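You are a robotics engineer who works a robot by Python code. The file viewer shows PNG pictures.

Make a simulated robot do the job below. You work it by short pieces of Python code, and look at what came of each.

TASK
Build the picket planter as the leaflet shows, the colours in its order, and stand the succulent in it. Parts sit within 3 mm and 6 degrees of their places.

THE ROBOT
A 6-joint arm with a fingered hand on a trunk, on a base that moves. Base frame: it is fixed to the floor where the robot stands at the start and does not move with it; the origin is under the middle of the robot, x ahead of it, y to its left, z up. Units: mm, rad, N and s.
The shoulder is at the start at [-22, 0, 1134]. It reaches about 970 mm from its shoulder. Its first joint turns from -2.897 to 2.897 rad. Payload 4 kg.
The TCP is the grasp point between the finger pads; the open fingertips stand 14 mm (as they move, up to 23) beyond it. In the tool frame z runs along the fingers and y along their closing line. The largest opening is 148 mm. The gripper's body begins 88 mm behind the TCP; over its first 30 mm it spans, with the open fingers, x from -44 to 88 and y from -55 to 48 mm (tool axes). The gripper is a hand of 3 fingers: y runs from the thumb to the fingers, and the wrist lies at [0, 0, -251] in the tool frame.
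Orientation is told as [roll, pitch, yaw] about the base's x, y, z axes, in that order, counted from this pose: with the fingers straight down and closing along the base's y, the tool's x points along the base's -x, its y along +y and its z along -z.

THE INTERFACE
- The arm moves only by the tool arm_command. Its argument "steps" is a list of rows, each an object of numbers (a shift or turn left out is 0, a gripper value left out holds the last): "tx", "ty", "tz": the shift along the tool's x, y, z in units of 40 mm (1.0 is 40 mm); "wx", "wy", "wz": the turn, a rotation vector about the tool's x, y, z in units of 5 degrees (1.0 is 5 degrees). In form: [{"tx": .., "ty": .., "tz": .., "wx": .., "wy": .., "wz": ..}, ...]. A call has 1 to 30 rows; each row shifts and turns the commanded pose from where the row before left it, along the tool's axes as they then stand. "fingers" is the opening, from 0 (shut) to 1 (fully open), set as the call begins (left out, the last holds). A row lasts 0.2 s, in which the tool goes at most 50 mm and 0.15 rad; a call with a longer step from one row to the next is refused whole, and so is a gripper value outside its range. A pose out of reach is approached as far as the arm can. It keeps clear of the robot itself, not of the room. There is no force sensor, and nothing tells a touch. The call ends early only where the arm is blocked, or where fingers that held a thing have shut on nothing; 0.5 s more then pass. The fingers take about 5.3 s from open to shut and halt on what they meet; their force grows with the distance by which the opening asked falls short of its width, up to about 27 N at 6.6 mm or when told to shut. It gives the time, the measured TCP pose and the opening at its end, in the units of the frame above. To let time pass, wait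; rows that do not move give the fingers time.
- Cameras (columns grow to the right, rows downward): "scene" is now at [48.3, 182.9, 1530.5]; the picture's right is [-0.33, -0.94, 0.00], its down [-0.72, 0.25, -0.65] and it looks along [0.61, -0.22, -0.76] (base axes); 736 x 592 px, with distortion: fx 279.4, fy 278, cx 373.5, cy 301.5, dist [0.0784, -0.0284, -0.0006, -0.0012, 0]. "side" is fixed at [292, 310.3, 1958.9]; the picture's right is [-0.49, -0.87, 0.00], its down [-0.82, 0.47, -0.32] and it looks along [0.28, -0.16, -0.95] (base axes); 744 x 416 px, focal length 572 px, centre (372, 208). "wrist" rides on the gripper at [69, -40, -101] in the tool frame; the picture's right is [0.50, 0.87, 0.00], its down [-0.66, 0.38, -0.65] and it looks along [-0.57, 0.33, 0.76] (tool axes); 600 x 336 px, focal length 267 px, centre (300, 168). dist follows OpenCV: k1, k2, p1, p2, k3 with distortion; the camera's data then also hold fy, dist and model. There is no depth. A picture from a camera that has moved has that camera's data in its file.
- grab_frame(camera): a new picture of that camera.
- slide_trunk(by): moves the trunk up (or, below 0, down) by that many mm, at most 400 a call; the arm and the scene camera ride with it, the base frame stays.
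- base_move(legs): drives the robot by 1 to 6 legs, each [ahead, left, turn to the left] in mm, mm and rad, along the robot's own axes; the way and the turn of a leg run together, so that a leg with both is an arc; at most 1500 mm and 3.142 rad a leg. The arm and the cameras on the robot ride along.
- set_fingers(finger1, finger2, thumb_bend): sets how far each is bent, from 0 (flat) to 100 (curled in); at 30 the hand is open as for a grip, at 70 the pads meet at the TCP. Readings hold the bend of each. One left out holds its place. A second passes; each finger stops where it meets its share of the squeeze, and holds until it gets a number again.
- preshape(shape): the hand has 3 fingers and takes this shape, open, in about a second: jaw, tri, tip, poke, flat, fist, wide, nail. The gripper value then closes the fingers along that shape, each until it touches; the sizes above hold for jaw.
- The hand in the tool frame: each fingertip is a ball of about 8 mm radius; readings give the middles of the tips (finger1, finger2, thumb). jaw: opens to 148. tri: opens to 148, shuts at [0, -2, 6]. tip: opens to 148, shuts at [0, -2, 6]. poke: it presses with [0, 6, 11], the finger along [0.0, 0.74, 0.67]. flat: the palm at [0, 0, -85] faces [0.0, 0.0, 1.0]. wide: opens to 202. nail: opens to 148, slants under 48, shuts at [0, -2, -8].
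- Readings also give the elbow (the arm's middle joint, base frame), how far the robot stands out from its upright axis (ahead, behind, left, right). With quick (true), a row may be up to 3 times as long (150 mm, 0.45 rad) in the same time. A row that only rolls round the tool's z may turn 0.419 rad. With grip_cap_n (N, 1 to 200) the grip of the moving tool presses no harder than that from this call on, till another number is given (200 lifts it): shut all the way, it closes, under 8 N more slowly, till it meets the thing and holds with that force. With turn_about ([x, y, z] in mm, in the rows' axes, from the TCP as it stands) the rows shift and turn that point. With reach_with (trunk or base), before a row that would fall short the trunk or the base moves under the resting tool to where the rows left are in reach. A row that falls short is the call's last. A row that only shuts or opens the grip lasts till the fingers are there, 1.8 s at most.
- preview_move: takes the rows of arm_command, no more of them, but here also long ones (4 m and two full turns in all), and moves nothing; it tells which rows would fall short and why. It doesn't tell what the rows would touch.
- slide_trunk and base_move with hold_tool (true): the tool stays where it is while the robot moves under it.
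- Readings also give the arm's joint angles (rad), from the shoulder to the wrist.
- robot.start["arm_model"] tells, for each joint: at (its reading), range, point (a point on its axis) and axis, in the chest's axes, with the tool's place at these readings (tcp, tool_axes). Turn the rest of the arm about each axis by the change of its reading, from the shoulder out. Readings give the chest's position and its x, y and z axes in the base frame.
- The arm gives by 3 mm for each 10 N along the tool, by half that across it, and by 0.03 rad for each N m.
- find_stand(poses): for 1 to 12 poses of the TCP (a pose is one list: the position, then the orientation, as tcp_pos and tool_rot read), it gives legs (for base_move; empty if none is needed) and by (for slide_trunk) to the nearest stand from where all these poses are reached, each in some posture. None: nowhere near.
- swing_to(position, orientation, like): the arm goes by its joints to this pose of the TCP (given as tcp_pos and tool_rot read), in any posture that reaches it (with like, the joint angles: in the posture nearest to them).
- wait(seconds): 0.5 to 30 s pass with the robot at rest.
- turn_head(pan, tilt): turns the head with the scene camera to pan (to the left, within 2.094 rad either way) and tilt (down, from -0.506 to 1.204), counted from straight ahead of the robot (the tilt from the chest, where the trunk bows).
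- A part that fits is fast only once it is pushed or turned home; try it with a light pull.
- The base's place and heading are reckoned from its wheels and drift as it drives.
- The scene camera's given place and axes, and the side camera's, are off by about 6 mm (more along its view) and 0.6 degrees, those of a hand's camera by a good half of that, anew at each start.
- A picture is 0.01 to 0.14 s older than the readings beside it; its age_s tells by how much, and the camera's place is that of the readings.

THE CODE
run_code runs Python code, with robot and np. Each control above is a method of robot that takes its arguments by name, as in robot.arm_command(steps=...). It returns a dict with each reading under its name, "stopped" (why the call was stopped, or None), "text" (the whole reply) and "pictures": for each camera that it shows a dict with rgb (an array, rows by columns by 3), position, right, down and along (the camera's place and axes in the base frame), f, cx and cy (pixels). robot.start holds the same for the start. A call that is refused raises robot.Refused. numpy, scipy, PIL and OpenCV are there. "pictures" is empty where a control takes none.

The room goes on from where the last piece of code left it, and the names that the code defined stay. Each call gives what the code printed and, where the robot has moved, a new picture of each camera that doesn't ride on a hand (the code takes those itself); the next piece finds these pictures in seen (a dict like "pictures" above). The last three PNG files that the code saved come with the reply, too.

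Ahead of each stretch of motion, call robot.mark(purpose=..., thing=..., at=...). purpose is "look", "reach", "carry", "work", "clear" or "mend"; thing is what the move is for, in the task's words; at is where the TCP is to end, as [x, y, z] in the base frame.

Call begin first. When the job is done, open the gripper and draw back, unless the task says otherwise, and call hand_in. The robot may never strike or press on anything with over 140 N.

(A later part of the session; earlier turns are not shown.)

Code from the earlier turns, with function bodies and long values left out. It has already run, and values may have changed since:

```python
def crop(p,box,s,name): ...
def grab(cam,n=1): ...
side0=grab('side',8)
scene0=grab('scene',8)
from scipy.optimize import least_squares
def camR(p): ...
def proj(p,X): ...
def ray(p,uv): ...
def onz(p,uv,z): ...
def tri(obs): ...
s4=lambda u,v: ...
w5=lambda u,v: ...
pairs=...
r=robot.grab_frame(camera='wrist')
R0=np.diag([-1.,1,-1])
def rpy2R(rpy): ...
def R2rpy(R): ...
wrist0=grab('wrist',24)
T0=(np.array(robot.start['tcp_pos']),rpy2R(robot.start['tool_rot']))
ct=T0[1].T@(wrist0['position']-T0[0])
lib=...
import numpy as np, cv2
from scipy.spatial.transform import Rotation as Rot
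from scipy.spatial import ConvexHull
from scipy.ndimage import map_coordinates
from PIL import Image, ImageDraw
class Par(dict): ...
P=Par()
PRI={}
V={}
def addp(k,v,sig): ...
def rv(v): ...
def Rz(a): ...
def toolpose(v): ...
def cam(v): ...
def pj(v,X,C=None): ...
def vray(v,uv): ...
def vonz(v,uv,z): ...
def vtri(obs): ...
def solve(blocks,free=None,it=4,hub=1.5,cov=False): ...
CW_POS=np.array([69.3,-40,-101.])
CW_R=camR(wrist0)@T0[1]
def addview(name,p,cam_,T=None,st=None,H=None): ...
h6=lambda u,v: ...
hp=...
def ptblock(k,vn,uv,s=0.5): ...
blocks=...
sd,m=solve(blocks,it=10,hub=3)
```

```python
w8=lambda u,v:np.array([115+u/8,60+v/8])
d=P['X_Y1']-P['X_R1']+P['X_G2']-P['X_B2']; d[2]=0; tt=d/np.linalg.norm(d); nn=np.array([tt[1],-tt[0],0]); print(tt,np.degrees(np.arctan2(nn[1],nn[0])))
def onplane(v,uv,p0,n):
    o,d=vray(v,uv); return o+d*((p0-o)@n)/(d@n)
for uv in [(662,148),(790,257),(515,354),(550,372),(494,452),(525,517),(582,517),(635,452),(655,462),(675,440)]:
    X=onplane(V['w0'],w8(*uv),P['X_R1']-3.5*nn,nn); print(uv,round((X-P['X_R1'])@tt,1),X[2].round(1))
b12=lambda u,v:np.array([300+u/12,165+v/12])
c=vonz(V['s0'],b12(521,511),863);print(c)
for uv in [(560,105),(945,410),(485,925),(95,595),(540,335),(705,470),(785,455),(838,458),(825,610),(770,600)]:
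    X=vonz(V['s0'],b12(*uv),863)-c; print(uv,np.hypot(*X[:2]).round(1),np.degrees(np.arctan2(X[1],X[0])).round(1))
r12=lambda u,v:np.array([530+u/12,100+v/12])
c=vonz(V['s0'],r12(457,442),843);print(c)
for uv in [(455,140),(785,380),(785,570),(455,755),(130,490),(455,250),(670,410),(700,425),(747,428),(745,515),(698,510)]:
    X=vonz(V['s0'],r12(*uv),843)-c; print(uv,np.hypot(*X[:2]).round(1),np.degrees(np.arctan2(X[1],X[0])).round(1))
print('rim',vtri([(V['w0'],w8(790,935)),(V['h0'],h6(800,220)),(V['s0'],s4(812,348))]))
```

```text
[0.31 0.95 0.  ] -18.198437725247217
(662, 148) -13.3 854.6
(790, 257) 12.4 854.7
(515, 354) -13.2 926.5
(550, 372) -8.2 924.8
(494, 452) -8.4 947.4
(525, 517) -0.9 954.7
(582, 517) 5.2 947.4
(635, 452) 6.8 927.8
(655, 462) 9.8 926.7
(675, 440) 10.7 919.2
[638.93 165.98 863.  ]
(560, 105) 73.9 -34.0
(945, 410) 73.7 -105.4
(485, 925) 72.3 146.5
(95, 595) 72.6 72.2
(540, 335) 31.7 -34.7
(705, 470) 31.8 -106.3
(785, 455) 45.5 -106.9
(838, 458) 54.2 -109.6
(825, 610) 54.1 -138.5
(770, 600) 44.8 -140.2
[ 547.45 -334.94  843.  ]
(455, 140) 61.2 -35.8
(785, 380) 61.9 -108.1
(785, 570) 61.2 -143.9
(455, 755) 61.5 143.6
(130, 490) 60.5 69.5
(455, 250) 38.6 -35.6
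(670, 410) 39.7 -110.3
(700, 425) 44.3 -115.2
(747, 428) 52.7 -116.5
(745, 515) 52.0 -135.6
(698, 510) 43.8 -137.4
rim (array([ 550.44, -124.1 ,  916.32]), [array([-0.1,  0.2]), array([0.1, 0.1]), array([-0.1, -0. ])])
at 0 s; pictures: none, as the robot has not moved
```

```python
lib2=r'''
SG=np.array([[1,1],[-1,1],[-1,-1],[1,-1.]])
def rect(a,b,z): return np.c_[SG*[a,b],np.full(4,z)]
def pk_local():
    w,t,wh,hh,ht,wt,t2=P['Dp']; L,ch,cw,ct_=P['Df']
    return np.vstack([rect(w,t,-L+ch),rect(w,t,0),rect(wh,t,0),rect(wh,t,hh),rect(wt,t2,ht),rect(w-cw,t-ct_,-L)])
PK_PARTS=[list(range(8))+list(range(20,24)),list(range(8,20))]
def pk_pose(key,v=None):
    q=P[key]
    if key[0]=='h':
        t,R=toolpose(v); return t+R@q[:3], R@np.diag([-1.,1,-1])@Rz(q[3])@rv([q[4],q[5],0])
    z=P['zs_rack'][0] if key[0]=='r' else P['zs_base'][0]
    return q[:3]+[0,0,z], Rz(q[3])@rv([q[4],q[5],0])
def deca(Rr,a,z,c): 
    an=a+np.radians(18+36*np.arange(10)); return np.c_[c[0]+Rr*np.cos(an),c[1]+Rr*np.sin(an),np.full(10,z)]
def slots(r,hl,hw,a,z,c):
    return np.vstack([(rect(hw,hl,z)+[r,0,0])@Rz(a+np.radians(36*k)).T+[c[0],c[1],0] for k in range(10)])
def verts(key,v=None):
    if key.startswith('base'):
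        q=P[key]; z=P['zb'][0]; Ro,Ri,hl,hw,h=P['Db']; r=P['Rs'][0]
        return np.vstack([deca(Ro,q[2],z,q),deca(Ri,q[2],z,q),slots(r,hl,hw,q[2],z,q),deca(Ro,q[2],z-h,q)])
    if key.startswith('Ring'):
        q=P[key]; Ro,Ri,hl,hw,h=P['Dr']; r=P['Rs'][0]; o=[0,0]
        L=np.vstack([deca(Ro,0,0,o),deca(Ri,0,0,o),slots(r,hl,hw,0,0,o),deca(Ro,0,-h,o)])@(rv([q[4],q[5],0])@Rz(q[3])).T
        if key.startswith('RingH'):
            t,R=toolpose(v); return (L@np.diag([-1.,1,-1])+q[:3])@R.T+t
        return L+q[:3]
    t,R=pk_pose(key,v); return pk_local()@R.T+t
def ispk(k): return k[1]=='_'
def finger_chain(tip,i):
    u=[np.array([.866,.5,0]),np.array([-.866,.5,0]),np.array([0,-1.,0])][i]; r=tip@u; z=tip[2]
    a=np.array([35,-92.]); b=np.array([r,z-21]); L1,L2=55,35.5; d=np.linalg.norm(b-a); e=(b-a)/d
    x=min((L1**2-L2**2+d*d)/2/d,L1); m=a+e*x+np.array([e[1],-e[0]])*np.sqrt(L1**2-x*x)
    return u,[u*p[0]+[0,0,p[1]] for p in (a,m,b,(r,z))]
def hand_hulls(tips):
    out=[]; an=np.radians(np.arange(0,360,30))
    for i in range(3):
        u,ch=finger_chain(np.array(tips[i]),i); s=np.array([-u[1],u[0],0])
        def disc(c,r,w): 
            q=c+r*(np.outer(np.cos(an),u)+np.outer(np.sin(an),[0,0,1])); return np.vstack([q+w*s,q-w*s])
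        D=[disc(ch[0],10,10),disc(ch[1],10,10),disc(ch[2],9,10),np.vstack([disc(ch[3],8,4),disc(ch[3],5,8)])]
        out+=[np.vstack([D[j],D[j+1]]) for j in range(3)]
    return out
def cyl(c,r0,z0,r1,z1): return np.vstack([deca(r0,0,z0,c),deca(r1,0,z1,c)])
def occluders(v):
    O=[]
    if 'T' in v:
        t,R=toolpose(v); O+=[('hand',h@R.T+t) for h in hand_hulls(v['tips'])]
        if v['cam']!='wrist':
            O.append(('hand',cyl([0,0],52,-85,52,-300)@R.T+t)); O.append(('hand',np.vstack([cyl([75,-43],30,-88,30,-140),cyl([0,0],20,-100,20,-140)])@R.T+t))
            if v.get('elbow') is not None:
                w=t+R@[0,0,-251]; e=np.array(v['elbow']); O.append(('hand',np.vstack([cyl(w,60,w[2]-50,60,w[2]+60),cyl(e,75,e[2]-60,75,e[2]+90)])))
    for k in v['objs']:
        X=verts(k,v)
        if ispk(k): O+=[(k,X[p]) for p in PK_PARTS]
        elif k.startswith('base'): O.append((k,X[list(range(10))+list(range(60,70))]))
        else:
            dz=X[60]-X[0]
            for j in range(10):
                q=X[[j,(j+1)%10,10+j,10+(j+1)%10]]; O.append((k,np.vstack([q,q+dz])))
    if v.get('plant') is not None:
        c=v['plant']; O+=[('pl',cyl(c,27,837,36,917)),('pl',cyl(c,8,910,8,960)),('pl',cyl(c,28,952,28,980))]
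    return [(k,ConvexHull(X).equations) for k,X in O]
def hidden(o,X,eq,m):
    a=eq[:,:3]@o+eq[:,3]-m; d=(X-o)@eq[:,:3].T
    with np.errstate(divide='ignore',invalid='ignore'): t=-a/d
    lo=np.max(np.where(d<0,t,0),1); hi=np.min(np.where(d>0,t,1),1)
    return np.maximum(lo,0)<np.minimum(hi,1)
def samples(v,key,O,step=1.5):
    X=verts(key,v); C=cam(v); o=C[0]
    if np.min((X-o)@C[1][2])<20: return None
    U=pj(v,X,C); E=[]; mmpp=np.mean((X-o)@C[1][2])/v['f']
    if ispk(key):
        hs=[ConvexHull(U[p]) for p in PK_PARTS]
        for n,(p,h) in enumerate(zip(PK_PARTS,hs)):
            hv=[p[i] for i in h.vertices]; E+=[(hv[i],hv[(i+1)%len(hv)],n) for i in range(len(hv))]
    else:
        E=[(i,(i+1)%10,0) for i in range(10)]+[(10+(i+1)%10,10+i,1) for i in range(10)]+[(20+4*k+(i+1)%4,20+4*k+i,2) for k in range(10) for i in range(4)]
        if key.startswith('base'):
            for i in range(10):
                j=(i+1)%10; e=X[j]-X[i]; n=np.array([e[1],-e[0],0]); w=o-X[i]
                if n@w/np.linalg.norm(n)/np.linalg.norm(w)*P['Db'][4]/mmpp>4: E.append((60+i,60+j,3))
    S=[]
    for i,j,g in E:
        L=np.linalg.norm(U[i]-U[j])
        if L<2.5 or L>2000: continue
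        n=min(max(1,int((L-2.4)/step)),24); m=min(1.2/L,.5)
        S+=[(i,j,m+(1-2*m)*(k+.5)/n,g) for k in range(n)]
    if not S: return None
    S=np.array(S); I=S[:,0].astype(int); J=S[:,1].astype(int); s=S[:,2:3]; G=S[:,3].astype(int)
    Xs=X[I]*(1-s)+X[J]*s; Us=pj(v,Xs,C); e=U[J]-U[I]; e/=np.linalg.norm(e,axis=1)[:,None]; N=np.c_[e[:,1],-e[:,0]]
    if not ispk(key): N=-N
    H,W=v['rgb'].shape[:2]; ok=(Us[:,0]>5)&(Us[:,0]<W-5)&(Us[:,1]>5)&(Us[:,1]<H-5)
    if ispk(key):
        for n in (0,1):
            eq=hs[1-n].equations; ok&=~((G==n)&(np.max(Us@eq[:,:2].T+eq[:,2],1)<1.0))
        if key[0]=='r': ok&=Xs[:,2]>ZRACK+3
        if key[0]=='h' and v.get('inrack'): ok&=Xs[:,2]>ZRACK+3
    for k,eq in O:
        if k!=key: ok&=~hidden(o,Xs,eq,(2.5+(mmpp*2 if v['cam']!='wrist' else 0)) if k=='hand' else 2*mmpp)
    if ok.sum()<4: return None
    return I[ok],J[ok],s[ok],G[ok],Us[ok],N[ok]
COL={'R':(165,40,36),'G':(58,150,52),'B':(52,120,175),'Y':(210,170,20),'P':(205,80,125)}
def findedge(v,Us,N,rng,key,G):
    im=v.setdefault('fl',v['rgb'].astype(np.float32)); h=.25; ts=np.arange(-rng-2.5,rng+2.51,h); T=np.c_[-N[:,1],N[:,0]]; pr=0
    for a in (-.6,0,.6):
        q=Us[:,None,:]+ts[None,:,None]*N[:,None,:]+a*T[:,None,:]-.5
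        pr=pr+np.stack([map_coordinates(im[...,c],[q[...,1],q[...,0]],order=1,mode='nearest') for c in range(3)],-1)/3
    out=np.full(len(Us),np.nan)
    for n in range(len(Us)):
        p=pr[n]; idx=np.arange(10,len(ts)-10); d=p[idx-3]-p[idx+3]; sc=np.linalg.norm(d,axis=1)
        if ispk(key):
            c=np.array(COL[key[2]],float); c/=np.linalg.norm(c); cs=np.arccos(np.clip(p@c/(np.linalg.norm(p,axis=1)+1e-6),-1,1))
            sc=sc*(cs[idx-7]<.25)*np.clip((cs[idx+7]-cs[idx-7])/.1,0,1)
        elif G[n] in(1,2): sc=sc*(d.sum(1)>0)
        sc=sc*np.exp(-.5*(ts[idx]/(rng*1.5))**2); m=np.argmax(sc); k=idx[m]
        if sc[m]<14 or m==0 or m==len(idx)-1: continue
        a=p[k-6]; b=p[k+6]; dd=a-b
        if dd@dd<200: continue
        al=(p[k-6:k+7]-b)@dd/(dd@dd); out[n]=ts[k-6]+h*(al.sum()-.5)
        if abs(out[n]-ts[k])>.8: out[n]=np.nan
    return out
def edgeblock(v,key,O,rng):
    S=samples(v,key,O)
    if S is None: return None
    I,J,s,G,Us,N=S; d=findedge(v,Us,N,rng,key,G); ok=~np.isnan(d)
    if ok.sum()<4: return None
    I,J,s,N=I[ok],J[ok],s[ok],N[ok]; tg=Us[ok]+d[ok,None]*N; bk='e_'+v['cam']; bi=0 if ispk(key) else 1
    def b():
        X=verts(key,v); return (((pj(v,X[I]*(1-s)+X[J]*s)-tg)*N).sum(1)+P[bk][bi])/.25
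    b.w=.3; b.tg=tg; b.key=key; b.v=v['name']; return b
def fit(vns,rngs=(3,2,1.5),free=None,keys=None,extra=[],it=3):
    for rng in rngs:
        B=[]
        for n in vns:
            v=V[n]; O=occluders(v)
            for k in v['objs']:
                if keys is None or keys(k):
                    b=edgeblock(v,k,O,rng if v['cam']=='wrist' else min(rng,2))
                    if b: B.append(b)
        sd,m=solve(B+extra,free,it=it,hub=max(1.5,rng*1.5-1))
    global LASTB; LASTB=B
    return sd,m*.25
def overlay(vn,box,s,name,keys=None,hand=False):
    v=V[vn]; im=Image.fromarray(v['rgb']).crop(box); im=im.resize((int(im.width*s),int(im.height*s)),Image.BICUBIC); D=ImageDraw.Draw(im); O=occluders(v)
    for k in keys or v['objs']:
        S=samples(v,k,O,1.)
        if S:
            for u in (S[4]-box[:2])*s: D.ellipse([u[0]-1,u[1]-1,u[0]+1,u[1]+1],fill=(0,255,255))
    if hand:
        t,R=toolpose(v)
        for h in hand_hulls(v['tips']):
            U=(pj(v,h@R.T+t)-box[:2])*s; U=np.clip(U[ConvexHull(U).vertices],-1e4,1e4); D.line([tuple(u) for u in U]+[tuple(U[0])],fill=(255,0,255))
    im.save(name)
'''
exec(lib2)
ZRACK=854
addp('Dp',[12,3.3,7,21,29,2,1.2],2); addp('Df',[85,3,1,1],[5,1e-8,1e-8,1e-8])
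addp('zs_rack',[924],10); addp('zs_base',[924],10); addp('zb',[863],10); addp('Rs',[47.6],2)
addp('Db',[73,31.7,13.3,4.6,30],3); addp('Dr',[61.3,39,8.7,4.2,6],[3,3,3,3,1e-8])
for c_ in('wrist','side','scene'): addp('e_'+c_,[0,0],.1)
PK=['R1','G1','B1','P1','Y1','G2','P2','R2','Y2','B2']
for k in PK: addp('r_'+k,[*P['X_'+k][:2],0,np.radians(-18.2-90),0,0],[10,10,.1,.03,.02,.02])
addp('base',[639,166,np.radians(-16.3)],[10,10,.2]); addp('Ring',[547.5,-335,843,np.radians(-18.5),0,0],[10,10,10,.2,1e-8,1e-8])
PLANT=np.array([550.4,-124.])
OBJS=['r_'+k for k in PK]+['base','Ring']
for n in V: V[n]['objs']=list(OBJS); V[n]['plant']=PLANT
import time; t=time.time()
sd,m=fit(['w0','s0','h0'],(3,3,2,1.5,1.5)); print(m,time.time()-t)
def show(sd,f=lambda k:True):
    for k in sd:
        if f(k): print(k,P[k].round(3).tolist(),'+-',sd[k].round(3).tolist())
show(sd)
overlay('w0',(0,0,600,336),2.5,'a.png',hand=True); overlay('s0',(290,80,630,270),4,'b.png'); overlay('h0',(280,250,520,350),6,'c.png')
```

```text
0.08158483491271118 2.0276260375976562
Db [72.818, 31.382, 12.77, 4.709, 33.225] +- [0.49, 0.287, 0.247, 0.164, 0.355]
Df [85.0, 3.0, 1.0, 1.0] +- [5.0, 0.0, 0.0, 0.0]
Dp [12.052, 3.522, 7.083, 21.325, 30.639, 1.43, 1.785] +- [0.141, 0.166, 0.147, 0.717, 1.131, 0.698, 0.68]
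Dr [61.108, 39.621, 8.219, 3.983, 6.0] +- [0.457, 0.358, 0.297, 0.222, 0.0]
Ring [546.537, -332.058, 846.114, -0.319, 0.0, 0.0] +- [2.668, 3.223, 5.1, 0.006, 0.0, 0.0]
Rs [47.39] +- [0.304]
T_0 [0.05, 0.018, -0.005, -0.0, 0.0, -0.0] +- [0.497, 0.497, 0.498, 0.002, 0.002, 0.002]
base [638.961, 165.789, -0.291] +- [2.765, 2.678, 0.005]
c_scene [-5.935, 1.462, 5.818, 0.006, 0.0, -0.002, -0.001] +- [4.011, 3.618, 4.266, 0.004, 0.004, 0.004, 0.003]
c_side [-2.721, -5.098, -2.436, 0.0, -0.006, -0.002, 0.0] +- [3.839, 4.134, 5.971, 0.003, 0.003, 0.004, 0.003]
c_wrist [-1.796, 0.658, 0.174, -0.003, -0.001, -0.001, 0.001] +- [2.186, 2.123, 2.521, 0.003, 0.003, 0.004, 0.003]
e_scene [-0.034, 0.006] +- [0.052, 0.052]
e_side [0.09, -0.04] +- [0.069, 0.072]
e_wrist [-0.036, 0.046] +- [0.079, 0.056]
r_B1 [489.93, -85.3, -0.008, -1.892, 0.005, 0.0] +- [2.109, 2.029, 0.099, 0.021, 0.008, 0.006]
r_B2 [570.628, -219.643, -0.002, -1.885, -0.004, 0.004] +- [2.461, 2.397, 0.1, 0.024, 0.012, 0.007]
r_G1 [474.376, -133.739, 0.016, -1.88, -0.004, -0.009] +- [2.106, 2.067, 0.099, 0.023, 0.008, 0.005]
r_G2 [634.451, -24.738, -0.009, -1.902, 0.005, 0.001] +- [2.536, 2.249, 0.099, 0.023, 0.009, 0.007]
r_P1 [506.006, -36.563, -0.002, -1.889, 0.005, 0.001] +- [2.138, 2.045, 0.099, 0.019, 0.007, 0.007]
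r_P2 [618.774, -73.379, 0.012, -1.889, -0.005, -0.004] +- [2.481, 2.214, 0.099, 0.028, 0.01, 0.007]
r_R1 [458.005, -182.665, -0.01, -1.876, 0.008, 0.004] +- [2.12, 2.164, 0.099, 0.019, 0.009, 0.004]
r_R2 [602.094, -121.627, -0.0, -1.889, -0.003, -0.004] +- [2.534, 2.41, 0.1, 0.029, 0.017, 0.014]
r_Y1 [521.954, 12.39, 0.003, -1.89, 0.007, -0.004] +- [2.196, 2.109, 0.1, 0.019, 0.008, 0.008]
r_Y2 [586.978, -170.683, -0.0, -1.891, -0.004, 0.008] +- [2.599, 2.278, 0.1, 0.029, 0.019, 0.007]
zb [863.141] +- [3.477]
zs_rack [916.014] +- [3.268]
at 0 s; pictures: a.png, b.png, c.png
```

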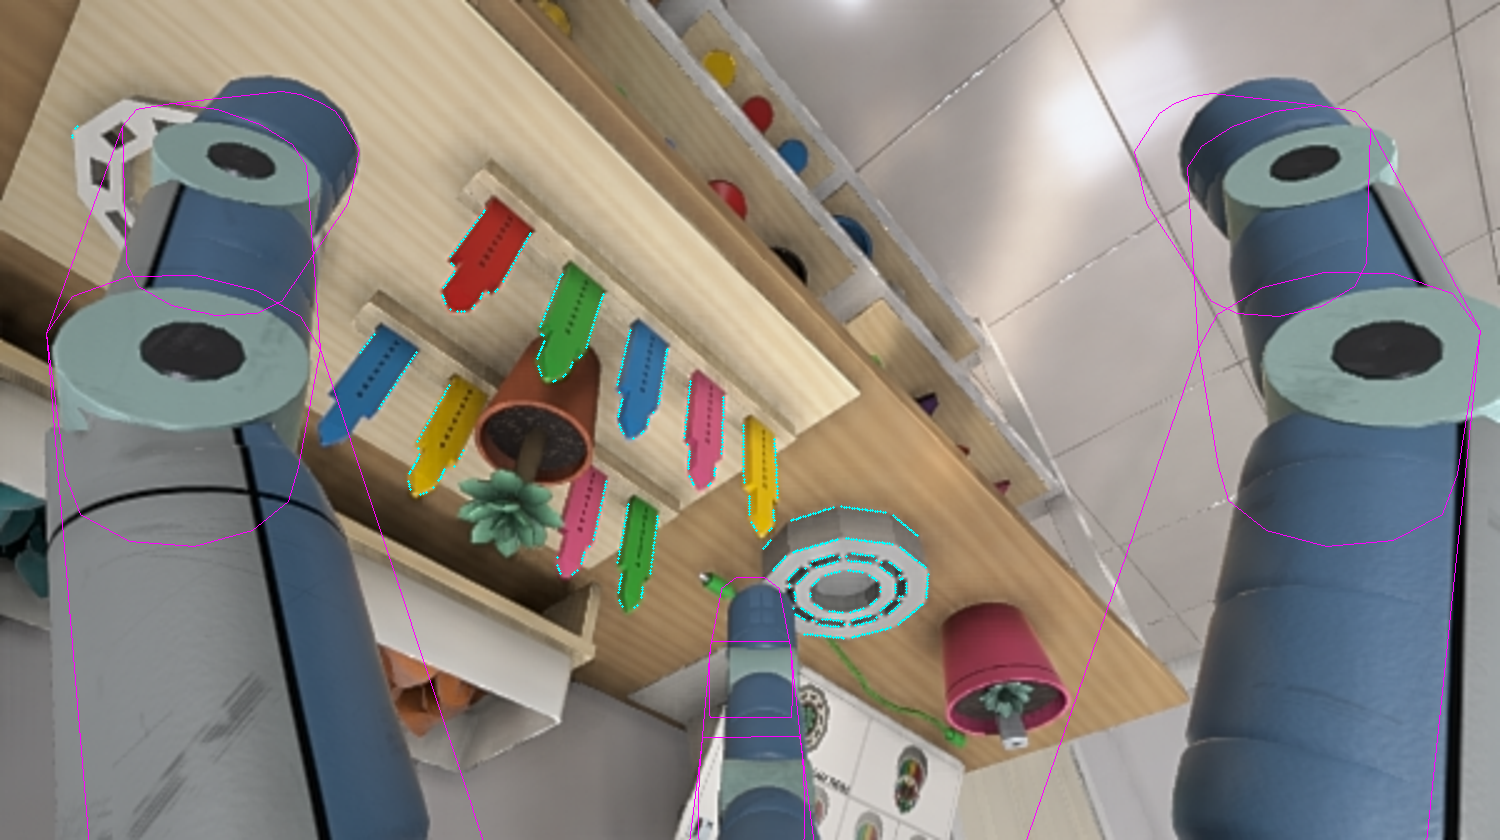

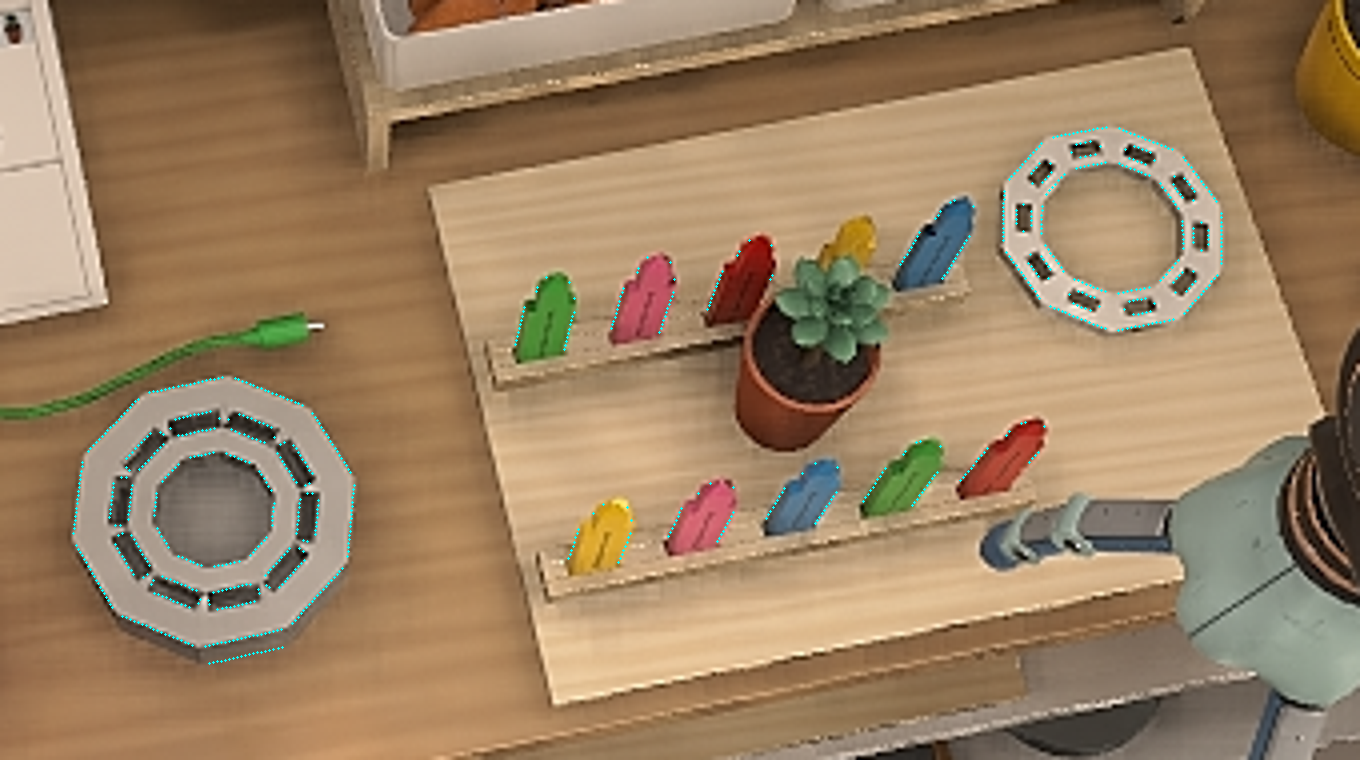

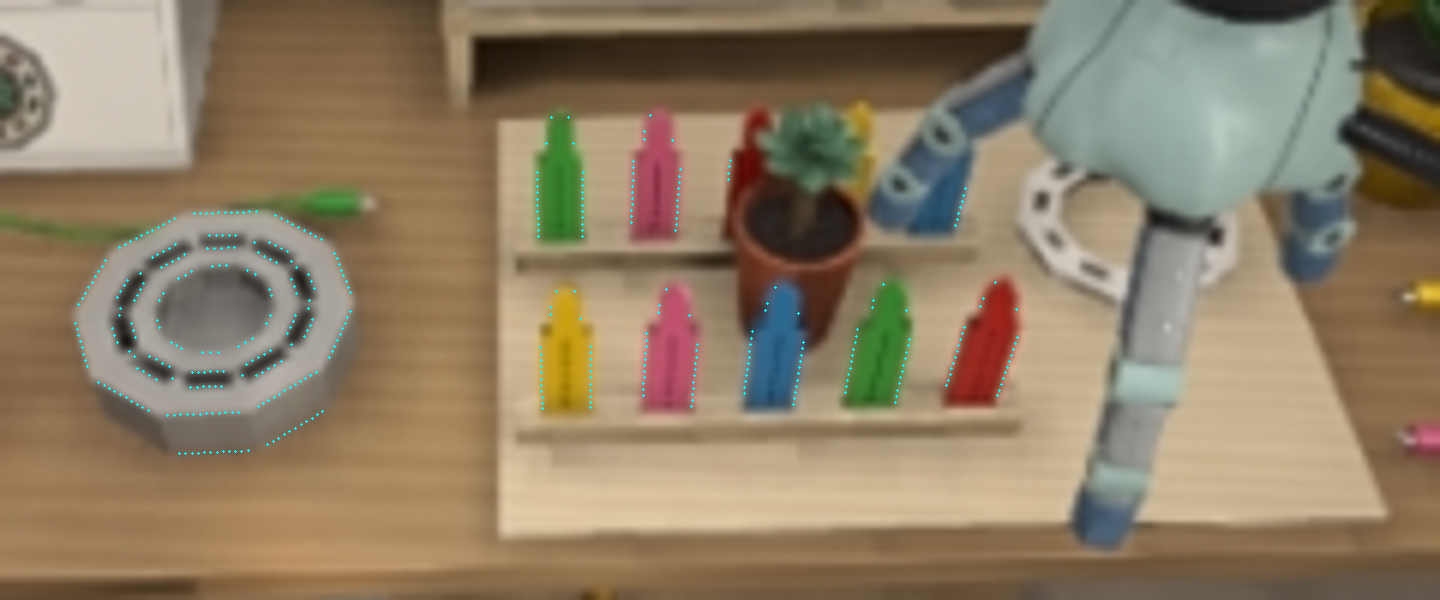

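```python
nn=np.array([np.cos(np.radians(-18.2)),np.sin(np.radians(-18.2)),0]); tt=np.array([-nn[1],nn[0],0])
X,e=vtri([(V['h0'],np.array([278.5,151.])),(V['s0'],np.array([287.5,36.5]))]); print('shelf',X,e,X@nn,X@tt)
X,e=vtri([(V['h0'],np.array([137,349.])),(V['s0'],np.array([114,325.]))]); print('bench',X,e,X@nn,X@tt)
X,e=vtri([(V['h0'],np.array([303,186.])),(V['s0'],np.array([284,24.]))]); print('leaflet',X,e,X@nn,X@tt)
X,e=vtri([(V['h0'],np.array([357,240.])),(V['s0'],np.array([387,90.]))]); print('bin',X,e,X@nn,X@tt)
for k in ('base','Ring','r_R1','r_R2'): X=np.r_[P[k][:2],0]; print(k,X@nn,X@tt)
for z in (0,150,300): print([vonz(V['h0'],uv,z) for uv in [(381,511),(403,498)]],[vonz(V['s0'],uv,z) for uv in [(549,378),(508,398),(600,408)]])
for uv in [(776,298),(797,338),(845,362),(886,338),(890,293),(846,257),(806,260)]:
    X=vonz(V['s0'],s4(*uv),968); d=X[:2]-PLANT; print(np.hypot(*d).round(1),np.degrees(np.arctan2(d[1],d[0])).round())
def pose(x,y,z,fd): return [x,y,z,0,0,float((np.radians(fd-90)+np.pi)%(2*np.pi)-np.pi)]
poses=[pose(458,-183,933,-18),pose(686,180,933,20),pose(686,180,1070,20),pose(547,-332,850,-18),pose(571,-220,1090,-18),pose(594,150,933,-160)]
print(robot.find_stand(poses=poses)['text'])
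```

```text
shelf [ 786.05  158.78 1248.85] [array([-0.3,  0.1]), array([ 0.4, -0.3])] 697.133796120185 396.35071118751875
bench [657.04 663.48 834.17] [array([-0.2,  0.1]), array([ 0.2, -0.2])] 416.9432305693533 835.5065196163288
leaflet [ 930.    112.56 1083.53] [array([-1.8,  0.8]), array([ 2.8, -1.9])] 848.3186819425048 397.40383828677784
bin [787.36 -19.83 946.39] [array([-0.2,  0.1]), array([ 0.3, -0.2])] 754.1597938477208 227.07805227257498
base 555.2135720488783 357.06460098039634
Ring 622.9083415780723 -144.74301643208346
r_R1 492.14469060933976 -30.475518879691396
r_R2 609.9604387957668 72.51269293660552
[array([132.74, 119.44,   0.  ]), array([142.12,  11.96,   0.  ])] [array([  61.82, -245.64,    0.  ]), array([ 76.86, -93.38,   0.  ]), array([ -96.33, -334.99,    0.  ])]
[array([123.92, 125.78, 150.  ]), array([132.38,  28.8 , 150.  ])] [array([  79.26, -203.41,  150.  ]), array([ 93.14, -62.82, 150.  ]), array([ -66.77, -285.91,  150.  ])]
[array([115.1 , 132.11, 300.  ]), array([122.64,  45.63, 300.  ])] [array([  96.7 , -161.17,  300.  ]), array([109.43, -32.26, 300.  ]), array([ -37.2 , -236.83,  300.  ])]
27.4 53.0
25.4 103.0
29.4 156.0
28.7 -156.0
27.5 -107.0
25.7 -46.0
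25.8 -3.0
legs: [[150.0, 75.0, 0.0]]
by: 0.0
at 0 s; pictures: scene, side
```

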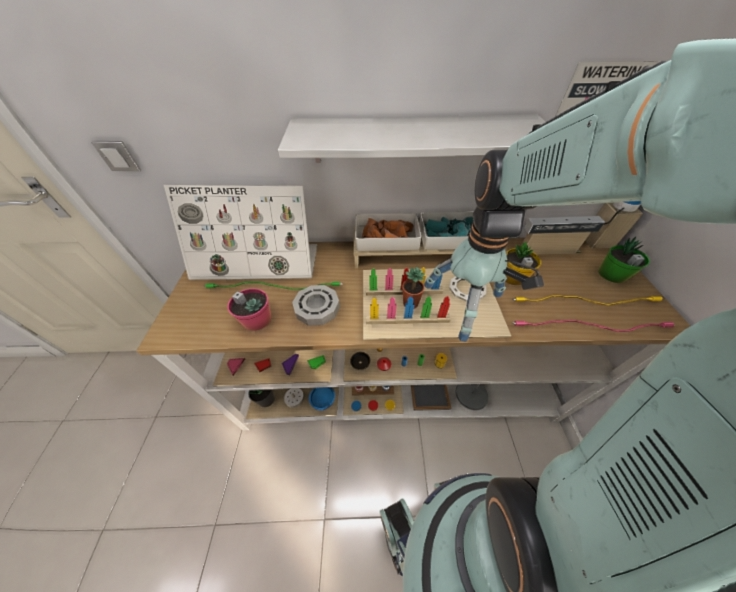

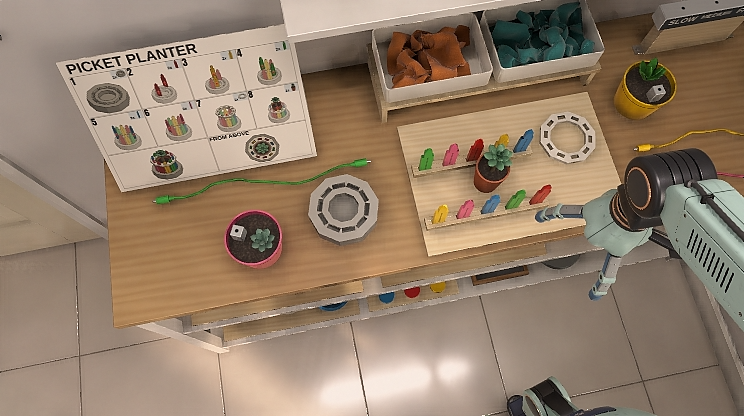

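```python
AM=robot.start['arm_model']; q0=np.array(AM['at']); JI=[0,1,3,4,5,6]
def fk(q,cp,ca):
    R=np.eye(3); t=np.zeros(3); pts=[]
    for i in JI:
        a=np.array(AM['axis'][i]); a=a/np.linalg.norm(a); p=np.array(AM['point'][i]); Ri=rv(a*(q[i]-q0[i]))
        pts.append(R@p+t); t=t+R@(p-Ri@p); R=R@Ri
    C=np.array(ca).T
    return C@(R@np.array(AM['tcp'])+t)+cp, C@R@np.array(AM['tool_axes']).T, [C@p+cp for p in pts]
def Rfd(fd): return Rz(np.radians(fd-90))@R0
def ik(p,fd,cp,ca,R=None):
    R=Rfd(fd) if R is None else R
    az=np.arctan2(p[1]-cp[1],p[0]-cp[0]-30); q=q0.copy(); q[0]=-az; q[6]=az-np.radians(fd); q[1]=.4;q[3]=1.5
    def f(x):
        q[JI]=x; t,Rr,_=fk(q,cp,ca); return np.r_[t-p,300*Rot.from_matrix(Rr@R.T).as_rotvec()]
    s=least_squares(f,q[JI].copy()); return s.x,np.linalg.norm(s.fun)
ca=robot.start['chest axes']
for sh in [(150,110)]:
    cp=np.array(robot.start['chest position'])+[*sh,0]
    for p,fd in [((458,-183,933),-18),((458,-183,1070),-18),((522,12,933),-18),((522,12,1070),-18),((686,180,933),20),((686,180,1090),20),((547,-332,850),-18),((547,-332,1040),-18),((571,-220,1090),-18),((594,150,933),-160.7),((594,180,933),163.3),((639,166,1120),0)]:
        print(sh,p,fd,*ik(np.array(p),fd,cp,ca))
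```

```text
(150, 110) (458, -183, 933) -18 [ 0.74  0.4   2.03  0.14  0.62 -0.54] 4.797575834173005e-13
(150, 110) (458, -183, 1070) -18 [ 0.76  0.17  1.91  0.1   0.97 -0.5 ] 3.4765046883870073e-12
(150, 110) (522, 12, 933) -18 [0.25 0.31 2.15 0.06 0.56 0.02] 1.793057989663679e-13
(150, 110) (522, 12, 1070) -18 [0.26 0.06 2.02 0.04 0.94 0.03] 3.274883490150153e-13
(150, 110) (686, 180, 933) 20 [-0.13  0.61  1.56 -0.02  0.84 -0.21] 2.6189285137986917e-13
(150, 110) (686, 180, 1090) 20 [-0.13  0.43  1.4  -0.02  1.19 -0.21] 2.375768640467812e-13
(150, 110) (547, -332, 850) -18 [ 0.81  0.89  1.35  0.12  0.82 -0.58] 1.9952459282974725e-13
(150, 110) (547, -332, 1040) -18 [ 0.84  0.64  1.25  0.1   1.18 -0.56] 8.125307720651722e-12
(150, 110) (571, -220, 1090) -18 [ 0.67  0.42  1.45  0.08  1.18 -0.39] 2.2762398128324855e-13
(150, 110) (594, 150, 933) -160.7 [-0.09  0.42  1.94 -0.02  0.66  2.91] 5.067310278817558e-13
(150, 110) (594, 180, 933) 163.3 [-0.15  0.43  1.92 -0.03  0.67 -2.67] 1.3864851289849395e-13
(150, 110) (639, 166, 1120) 0 [-0.12  0.27  1.55 -0.02  1.19  0.12] 1.556734771931185e-13
at 0 s; pictures: none, as the robot has not moved
```

```python
robot.mark(purpose='reach',thing='red picket',at=[478,3,1099])
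ST=robot.base_move(legs=[[150,110,0]]); print(ST['text'])
NV=[0]
def look(cams=('wrist',),n=6,**kw):
    NV[0]+=1; i=str(NV[0]); out=[]
    for c in cams:
        nm={'wrist':'w','side':'s','scene':'h'}[c]+i
        v=addview(nm,grab(c,n if c=='wrist' else 2),c,i,ST,H=i if c=='scene' else None)
        v['objs']=list(OBJS); v['plant']=PLANT; v['elbow']=ST['elbow']; v.update(kw); out.append(nm)
    return out
vs=look(('wrist','side','scene')); print(vs, V['w1']['raw'],V['s1']['raw'],V['h1']['raw'])
overlay('w1',(0,0,600,336),2.5,'a.png',hand=True)
```

```text
t: 2.0
tcp_pos: [482.3, 1.4, 1099.7]
tool_rot: [0.0, -0.001, 0.0]
finger_gap: 147.9
shape: jaw
bend: [30.0, 30.0, 30.0]
fingertips: [[70.6, 40.5, 5.8], [-71.1, 40.6, 6.0], [0.4, -82.2, 5.8]]
joint angles: [0.323, -0.072, 0.0, 2.098, 0.047, 0.997, -1.918]
elbow: [186.5, 105.3, 1504.6]
trunk travel left (down, up): [-282.0, 34.0]
robot x, y, heading: [153.1, 111.0, -0.001]
stands out: [412.0, 272.0, 355.0, 260.0]
chest position: [102.6, 109.4, 1137.3]
chest axes: [[0.9923, -0.0007, -0.1241], [0.0006, 1.0, -0.0003], [0.1241, 0.0002, 0.9923]]
head pan, tilt: [-0.34, 0.864]
['w1', 's1', 'h1'] {'position': array([ 413.5,  -38.8, 1200.2]), 'right': array([-0.5 ,  0.87, -0.  ]), 'down': array([0.66, 0.38, 0.65]), 'along': array([ 0.57,  0.33, -0.76]), 'f': 266.8, 'cx': 300.0, 'cy': 168.0, 'age_s': 0.134, 'std': np.float64(4.640288774172419)} {'position': array([ 292. ,  310.3, 1958.9]), 'right': array([-0.49, -0.87,  0.  ]), 'down': array([-0.82,  0.47, -0.32]), 'along': array([ 0.28, -0.16, -0.95]), 'f': 571.5, 'cx': 372.0, 'cy': 208.0, 'age_s': 0.118, 'std': np.float64(0.3975376731803143)} {'position': array([ 202.4,  292.2, 1530.5]), 'right': array([-0.33, -0.94,  0.  ]), 'down': array([-0.72,  0.25, -0.65]), 'along': array([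 0.61, -0.22, -0.76]), 'f': 279.4, 'cx': 373.5, 'cy': 301.5, 'fy': 278.0, 'dist': array([ 0.08, -0.03, -0.  , -0.  ,  0.  ]), 'model': 'radial', 'age_s': 0.11, 'std': np.float64(0.40043958700548377)}
at 2 s; pictures: scene, side, a.png
```

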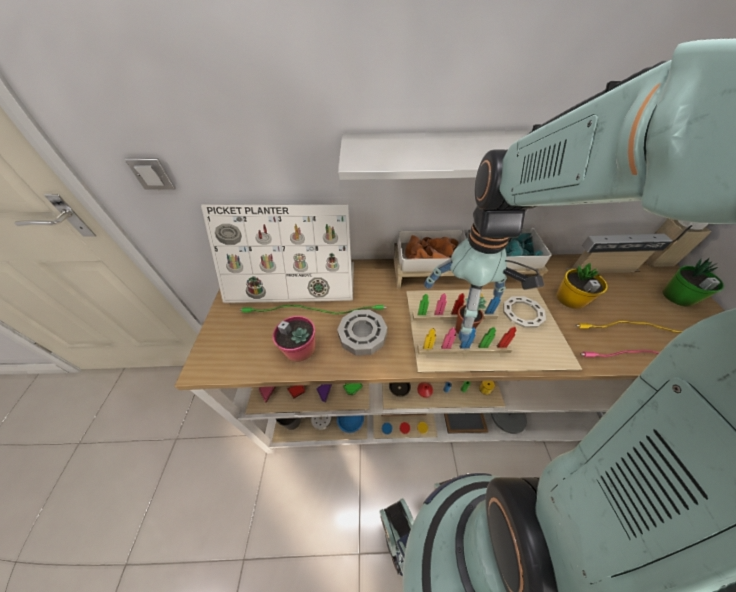

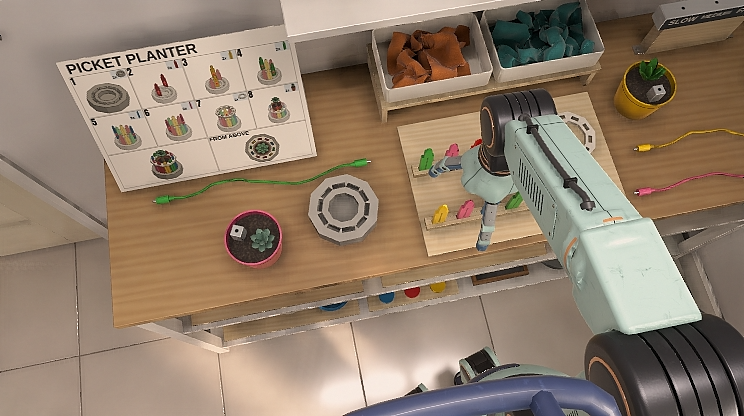

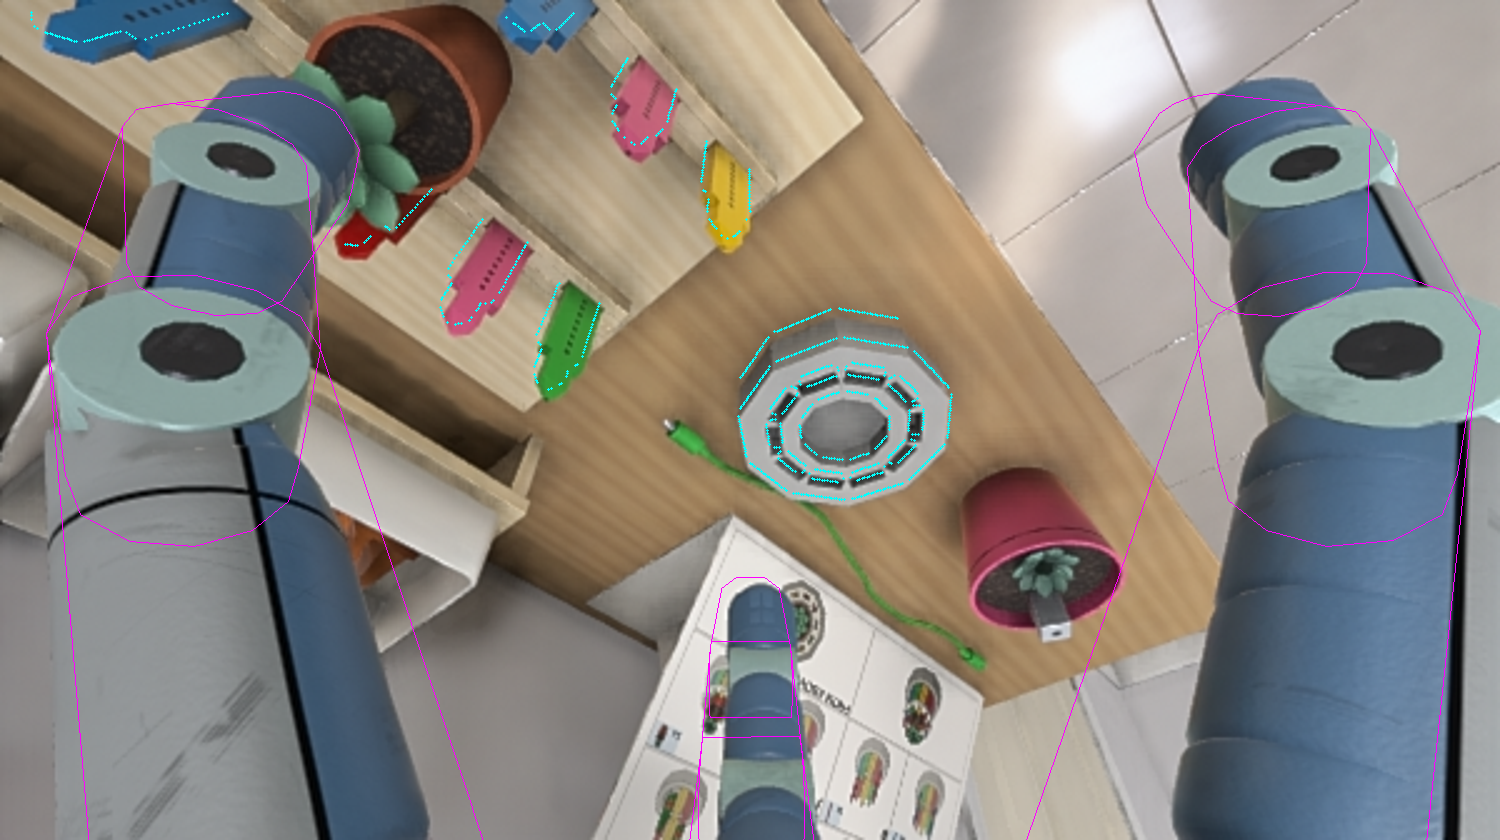

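```python
def fuse(i):
    w=V['w'+i]; Rc=camR(w['raw']).T@CW_R; tc=w['raw']['position']-Rc@CW_POS
    t=(tc+w['tcp'])/2; R=Rot.from_matrix([Rc,w['Rt']]).mean().as_matrix(); w['dread']=(tc-w['tcp'],Rot.from_matrix(Rc@w['Rt'].T).as_rotvec())
    for c in 'wsh':
        if c+i in V: V[c+i]['tcp']=t; V[c+i]['Rt']=R
a=np.arcsin(.6537); u=np.array([-.866025,.5,0])
CW_R=np.array([[.5,.866025,0],u*np.cos(a)+[0,0,-np.sin(a)],u*np.sin(a)+[0,0,np.cos(a)]]); print(CW_R.round(4).tolist())
for i in '01': V['w'+i]['cR']=CW_R; fuse(i); print(V['w'+i]['dread'][0],V['w'+i]['dread'][1]*1000)
PRI['T_0'][1][:]=[4,4,.5,.002,.002,.008]; V['h0']['H']='0'; addp('H_0',np.zeros(6),[4,4,1,.005,.005,.005])
PRI['T_1'][1][:]=[4,4,4,.002,.002,.008]
sd,m=fit(['w1'],(8,6,4,2),free=lambda k:k=='T_1'); print(m,P['T_1'])
PRI['T_1'][1][:]=[.4,.4,.4,.0015,.0015,.0015]
B=LASTB; fit(['w0','s0','h0'],(1.5,),free=lambda k:k=='T_0'); solve(B+LASTB,it=6,hub=20)
fit(['h1'],(2,2,2),free=lambda k:k=='H_1')
sd,m=fit(['w0','s0','h0','w1','h1'],(2,1.5,1.5)); print(m); show(sd)
overlay('w1',(0,0,400,220),3.5,'a.png'); crop(V['h1'],(195,195,365,310),8,'b.png')
```

```text
[[0.5, 0.866, 0.0], [-0.6554, 0.3784, -0.6537], [-0.5661, 0.3268, 0.7568]]
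[ 0.91 -1.23  0.44] [ 0.75  0.93 -0.03]
[ 0.55 -0.33 -0.52] [-0.53  0.95 -1.14]
0.08997337977160164 [-6.31 -2.63  0.21 -0.   -0.   -0.  ]
0.08333137459387152
Db [72.956, 31.468, 12.709, 4.741, 33.396] +- [0.471, 0.242, 0.181, 0.118, 0.291]
Df [84.991, 3.0, 1.0, 1.0] +- [5.0, 0.0, 0.0, 0.0]
Dp [12.187, 3.55, 7.231, 21.031, 30.852, 1.163, 1.712] +- [0.117, 0.123, 0.102, 0.408, 0.928, 0.539, 0.395]
Dr [61.234, 39.587, 8.203, 3.989, 6.0] +- [0.404, 0.319, 0.256, 0.161, 0.0]
H_0 [3.766, 1.321, -0.228, -0.0, 0.002, 0.0] +- [2.055, 2.53, 0.928, 0.003, 0.003, 0.003]
H_1 [-0.353, -0.049, 0.356, 0.001, -0.001, -0.0] +- [0.971, 0.973, 0.926, 0.003, 0.003, 0.003]
Ring [548.862, -331.268, 845.339, -0.319, 0.0, 0.0] +- [2.482, 2.881, 3.577, 0.006, 0.0, 0.0]
Rs [47.462] +- [0.299]
T_0 [5.249, 3.232, -0.18, 0.0, 0.001, 0.0] +- [1.121, 1.035, 0.395, 0.001, 0.002, 0.002]
T_1 [-0.077, -0.041, 0.108, -0.0, -0.0, -0.0] +- [0.396, 0.396, 0.348, 0.001, 0.001, 0.001]
base [641.831, 167.197, -0.292] +- [2.444, 2.377, 0.005]
c_scene [-7.501, 1.215, 8.183, 0.008, -0.001, -0.002, -0.0] +- [3.508, 3.087, 3.851, 0.004, 0.004, 0.004, 0.003]
c_side [-0.399, -3.76, -1.258, 0.0, -0.006, -0.003, 0.0] +- [3.544, 3.261, 5.753, 0.003, 0.002, 0.004, 0.003]
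c_wrist [1.361, -0.501, 0.369, -0.005, -0.0, -0.003, -0.001] +- [1.998, 1.941, 2.481, 0.002, 0.003, 0.003, 0.002]
e_scene [-0.046, 0.033] +- [0.042, 0.038]
e_side [0.045, -0.044] +- [0.06, 0.051]
e_wrist [-0.082, 0.04] +- [0.07, 0.05]
r_B1 [492.441, -84.434, -0.002, -1.89, 0.003, 0.001] +- [1.998, 1.991, 0.099, 0.016, 0.005, 0.004]
r_B2 [573.271, -219.187, -0.0, -1.88, -0.002, 0.003] +- [2.252, 2.387, 0.099, 0.02, 0.008, 0.005]
r_G1 [476.799, -132.953, 0.018, -1.885, -0.002, -0.008] +- [2.036, 2.081, 0.099, 0.022, 0.007, 0.005]
r_G2 [637.232, -23.779, -0.01, -1.9, 0.005, 0.0] +- [2.279, 2.078, 0.099, 0.022, 0.007, 0.004]
r_P1 [508.605, -35.425, -0.001, -1.89, 0.003, -0.002] +- [2.0, 1.95, 0.099, 0.016, 0.005, 0.004]
r_P2 [621.343, -72.544, 0.003, -1.901, -0.001, 0.001] +- [2.239, 2.088, 0.099, 0.022, 0.008, 0.004]
r_R1 [460.486, -181.958, -0.013, -1.871, 0.005, 0.002] +- [2.081, 2.209, 0.099, 0.018, 0.008, 0.004]
r_R2 [605.11, -121.58, 0.002, -1.885, -0.003, -0.001] +- [2.232, 2.164, 0.1, 0.028, 0.012, 0.005]
r_Y1 [524.503, 13.502, 0.005, -1.884, 0.006, -0.003] +- [2.026, 1.961, 0.099, 0.015, 0.005, 0.005]
r_Y2 [589.39, -170.039, -0.001, -1.888, -0.004, 0.008] +- [2.373, 2.245, 0.1, 0.029, 0.019, 0.007]
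zb [861.978] +- [3.335]
zs_rack [915.281] +- [3.115]
at 2 s; pictures: a.png, b.png
```

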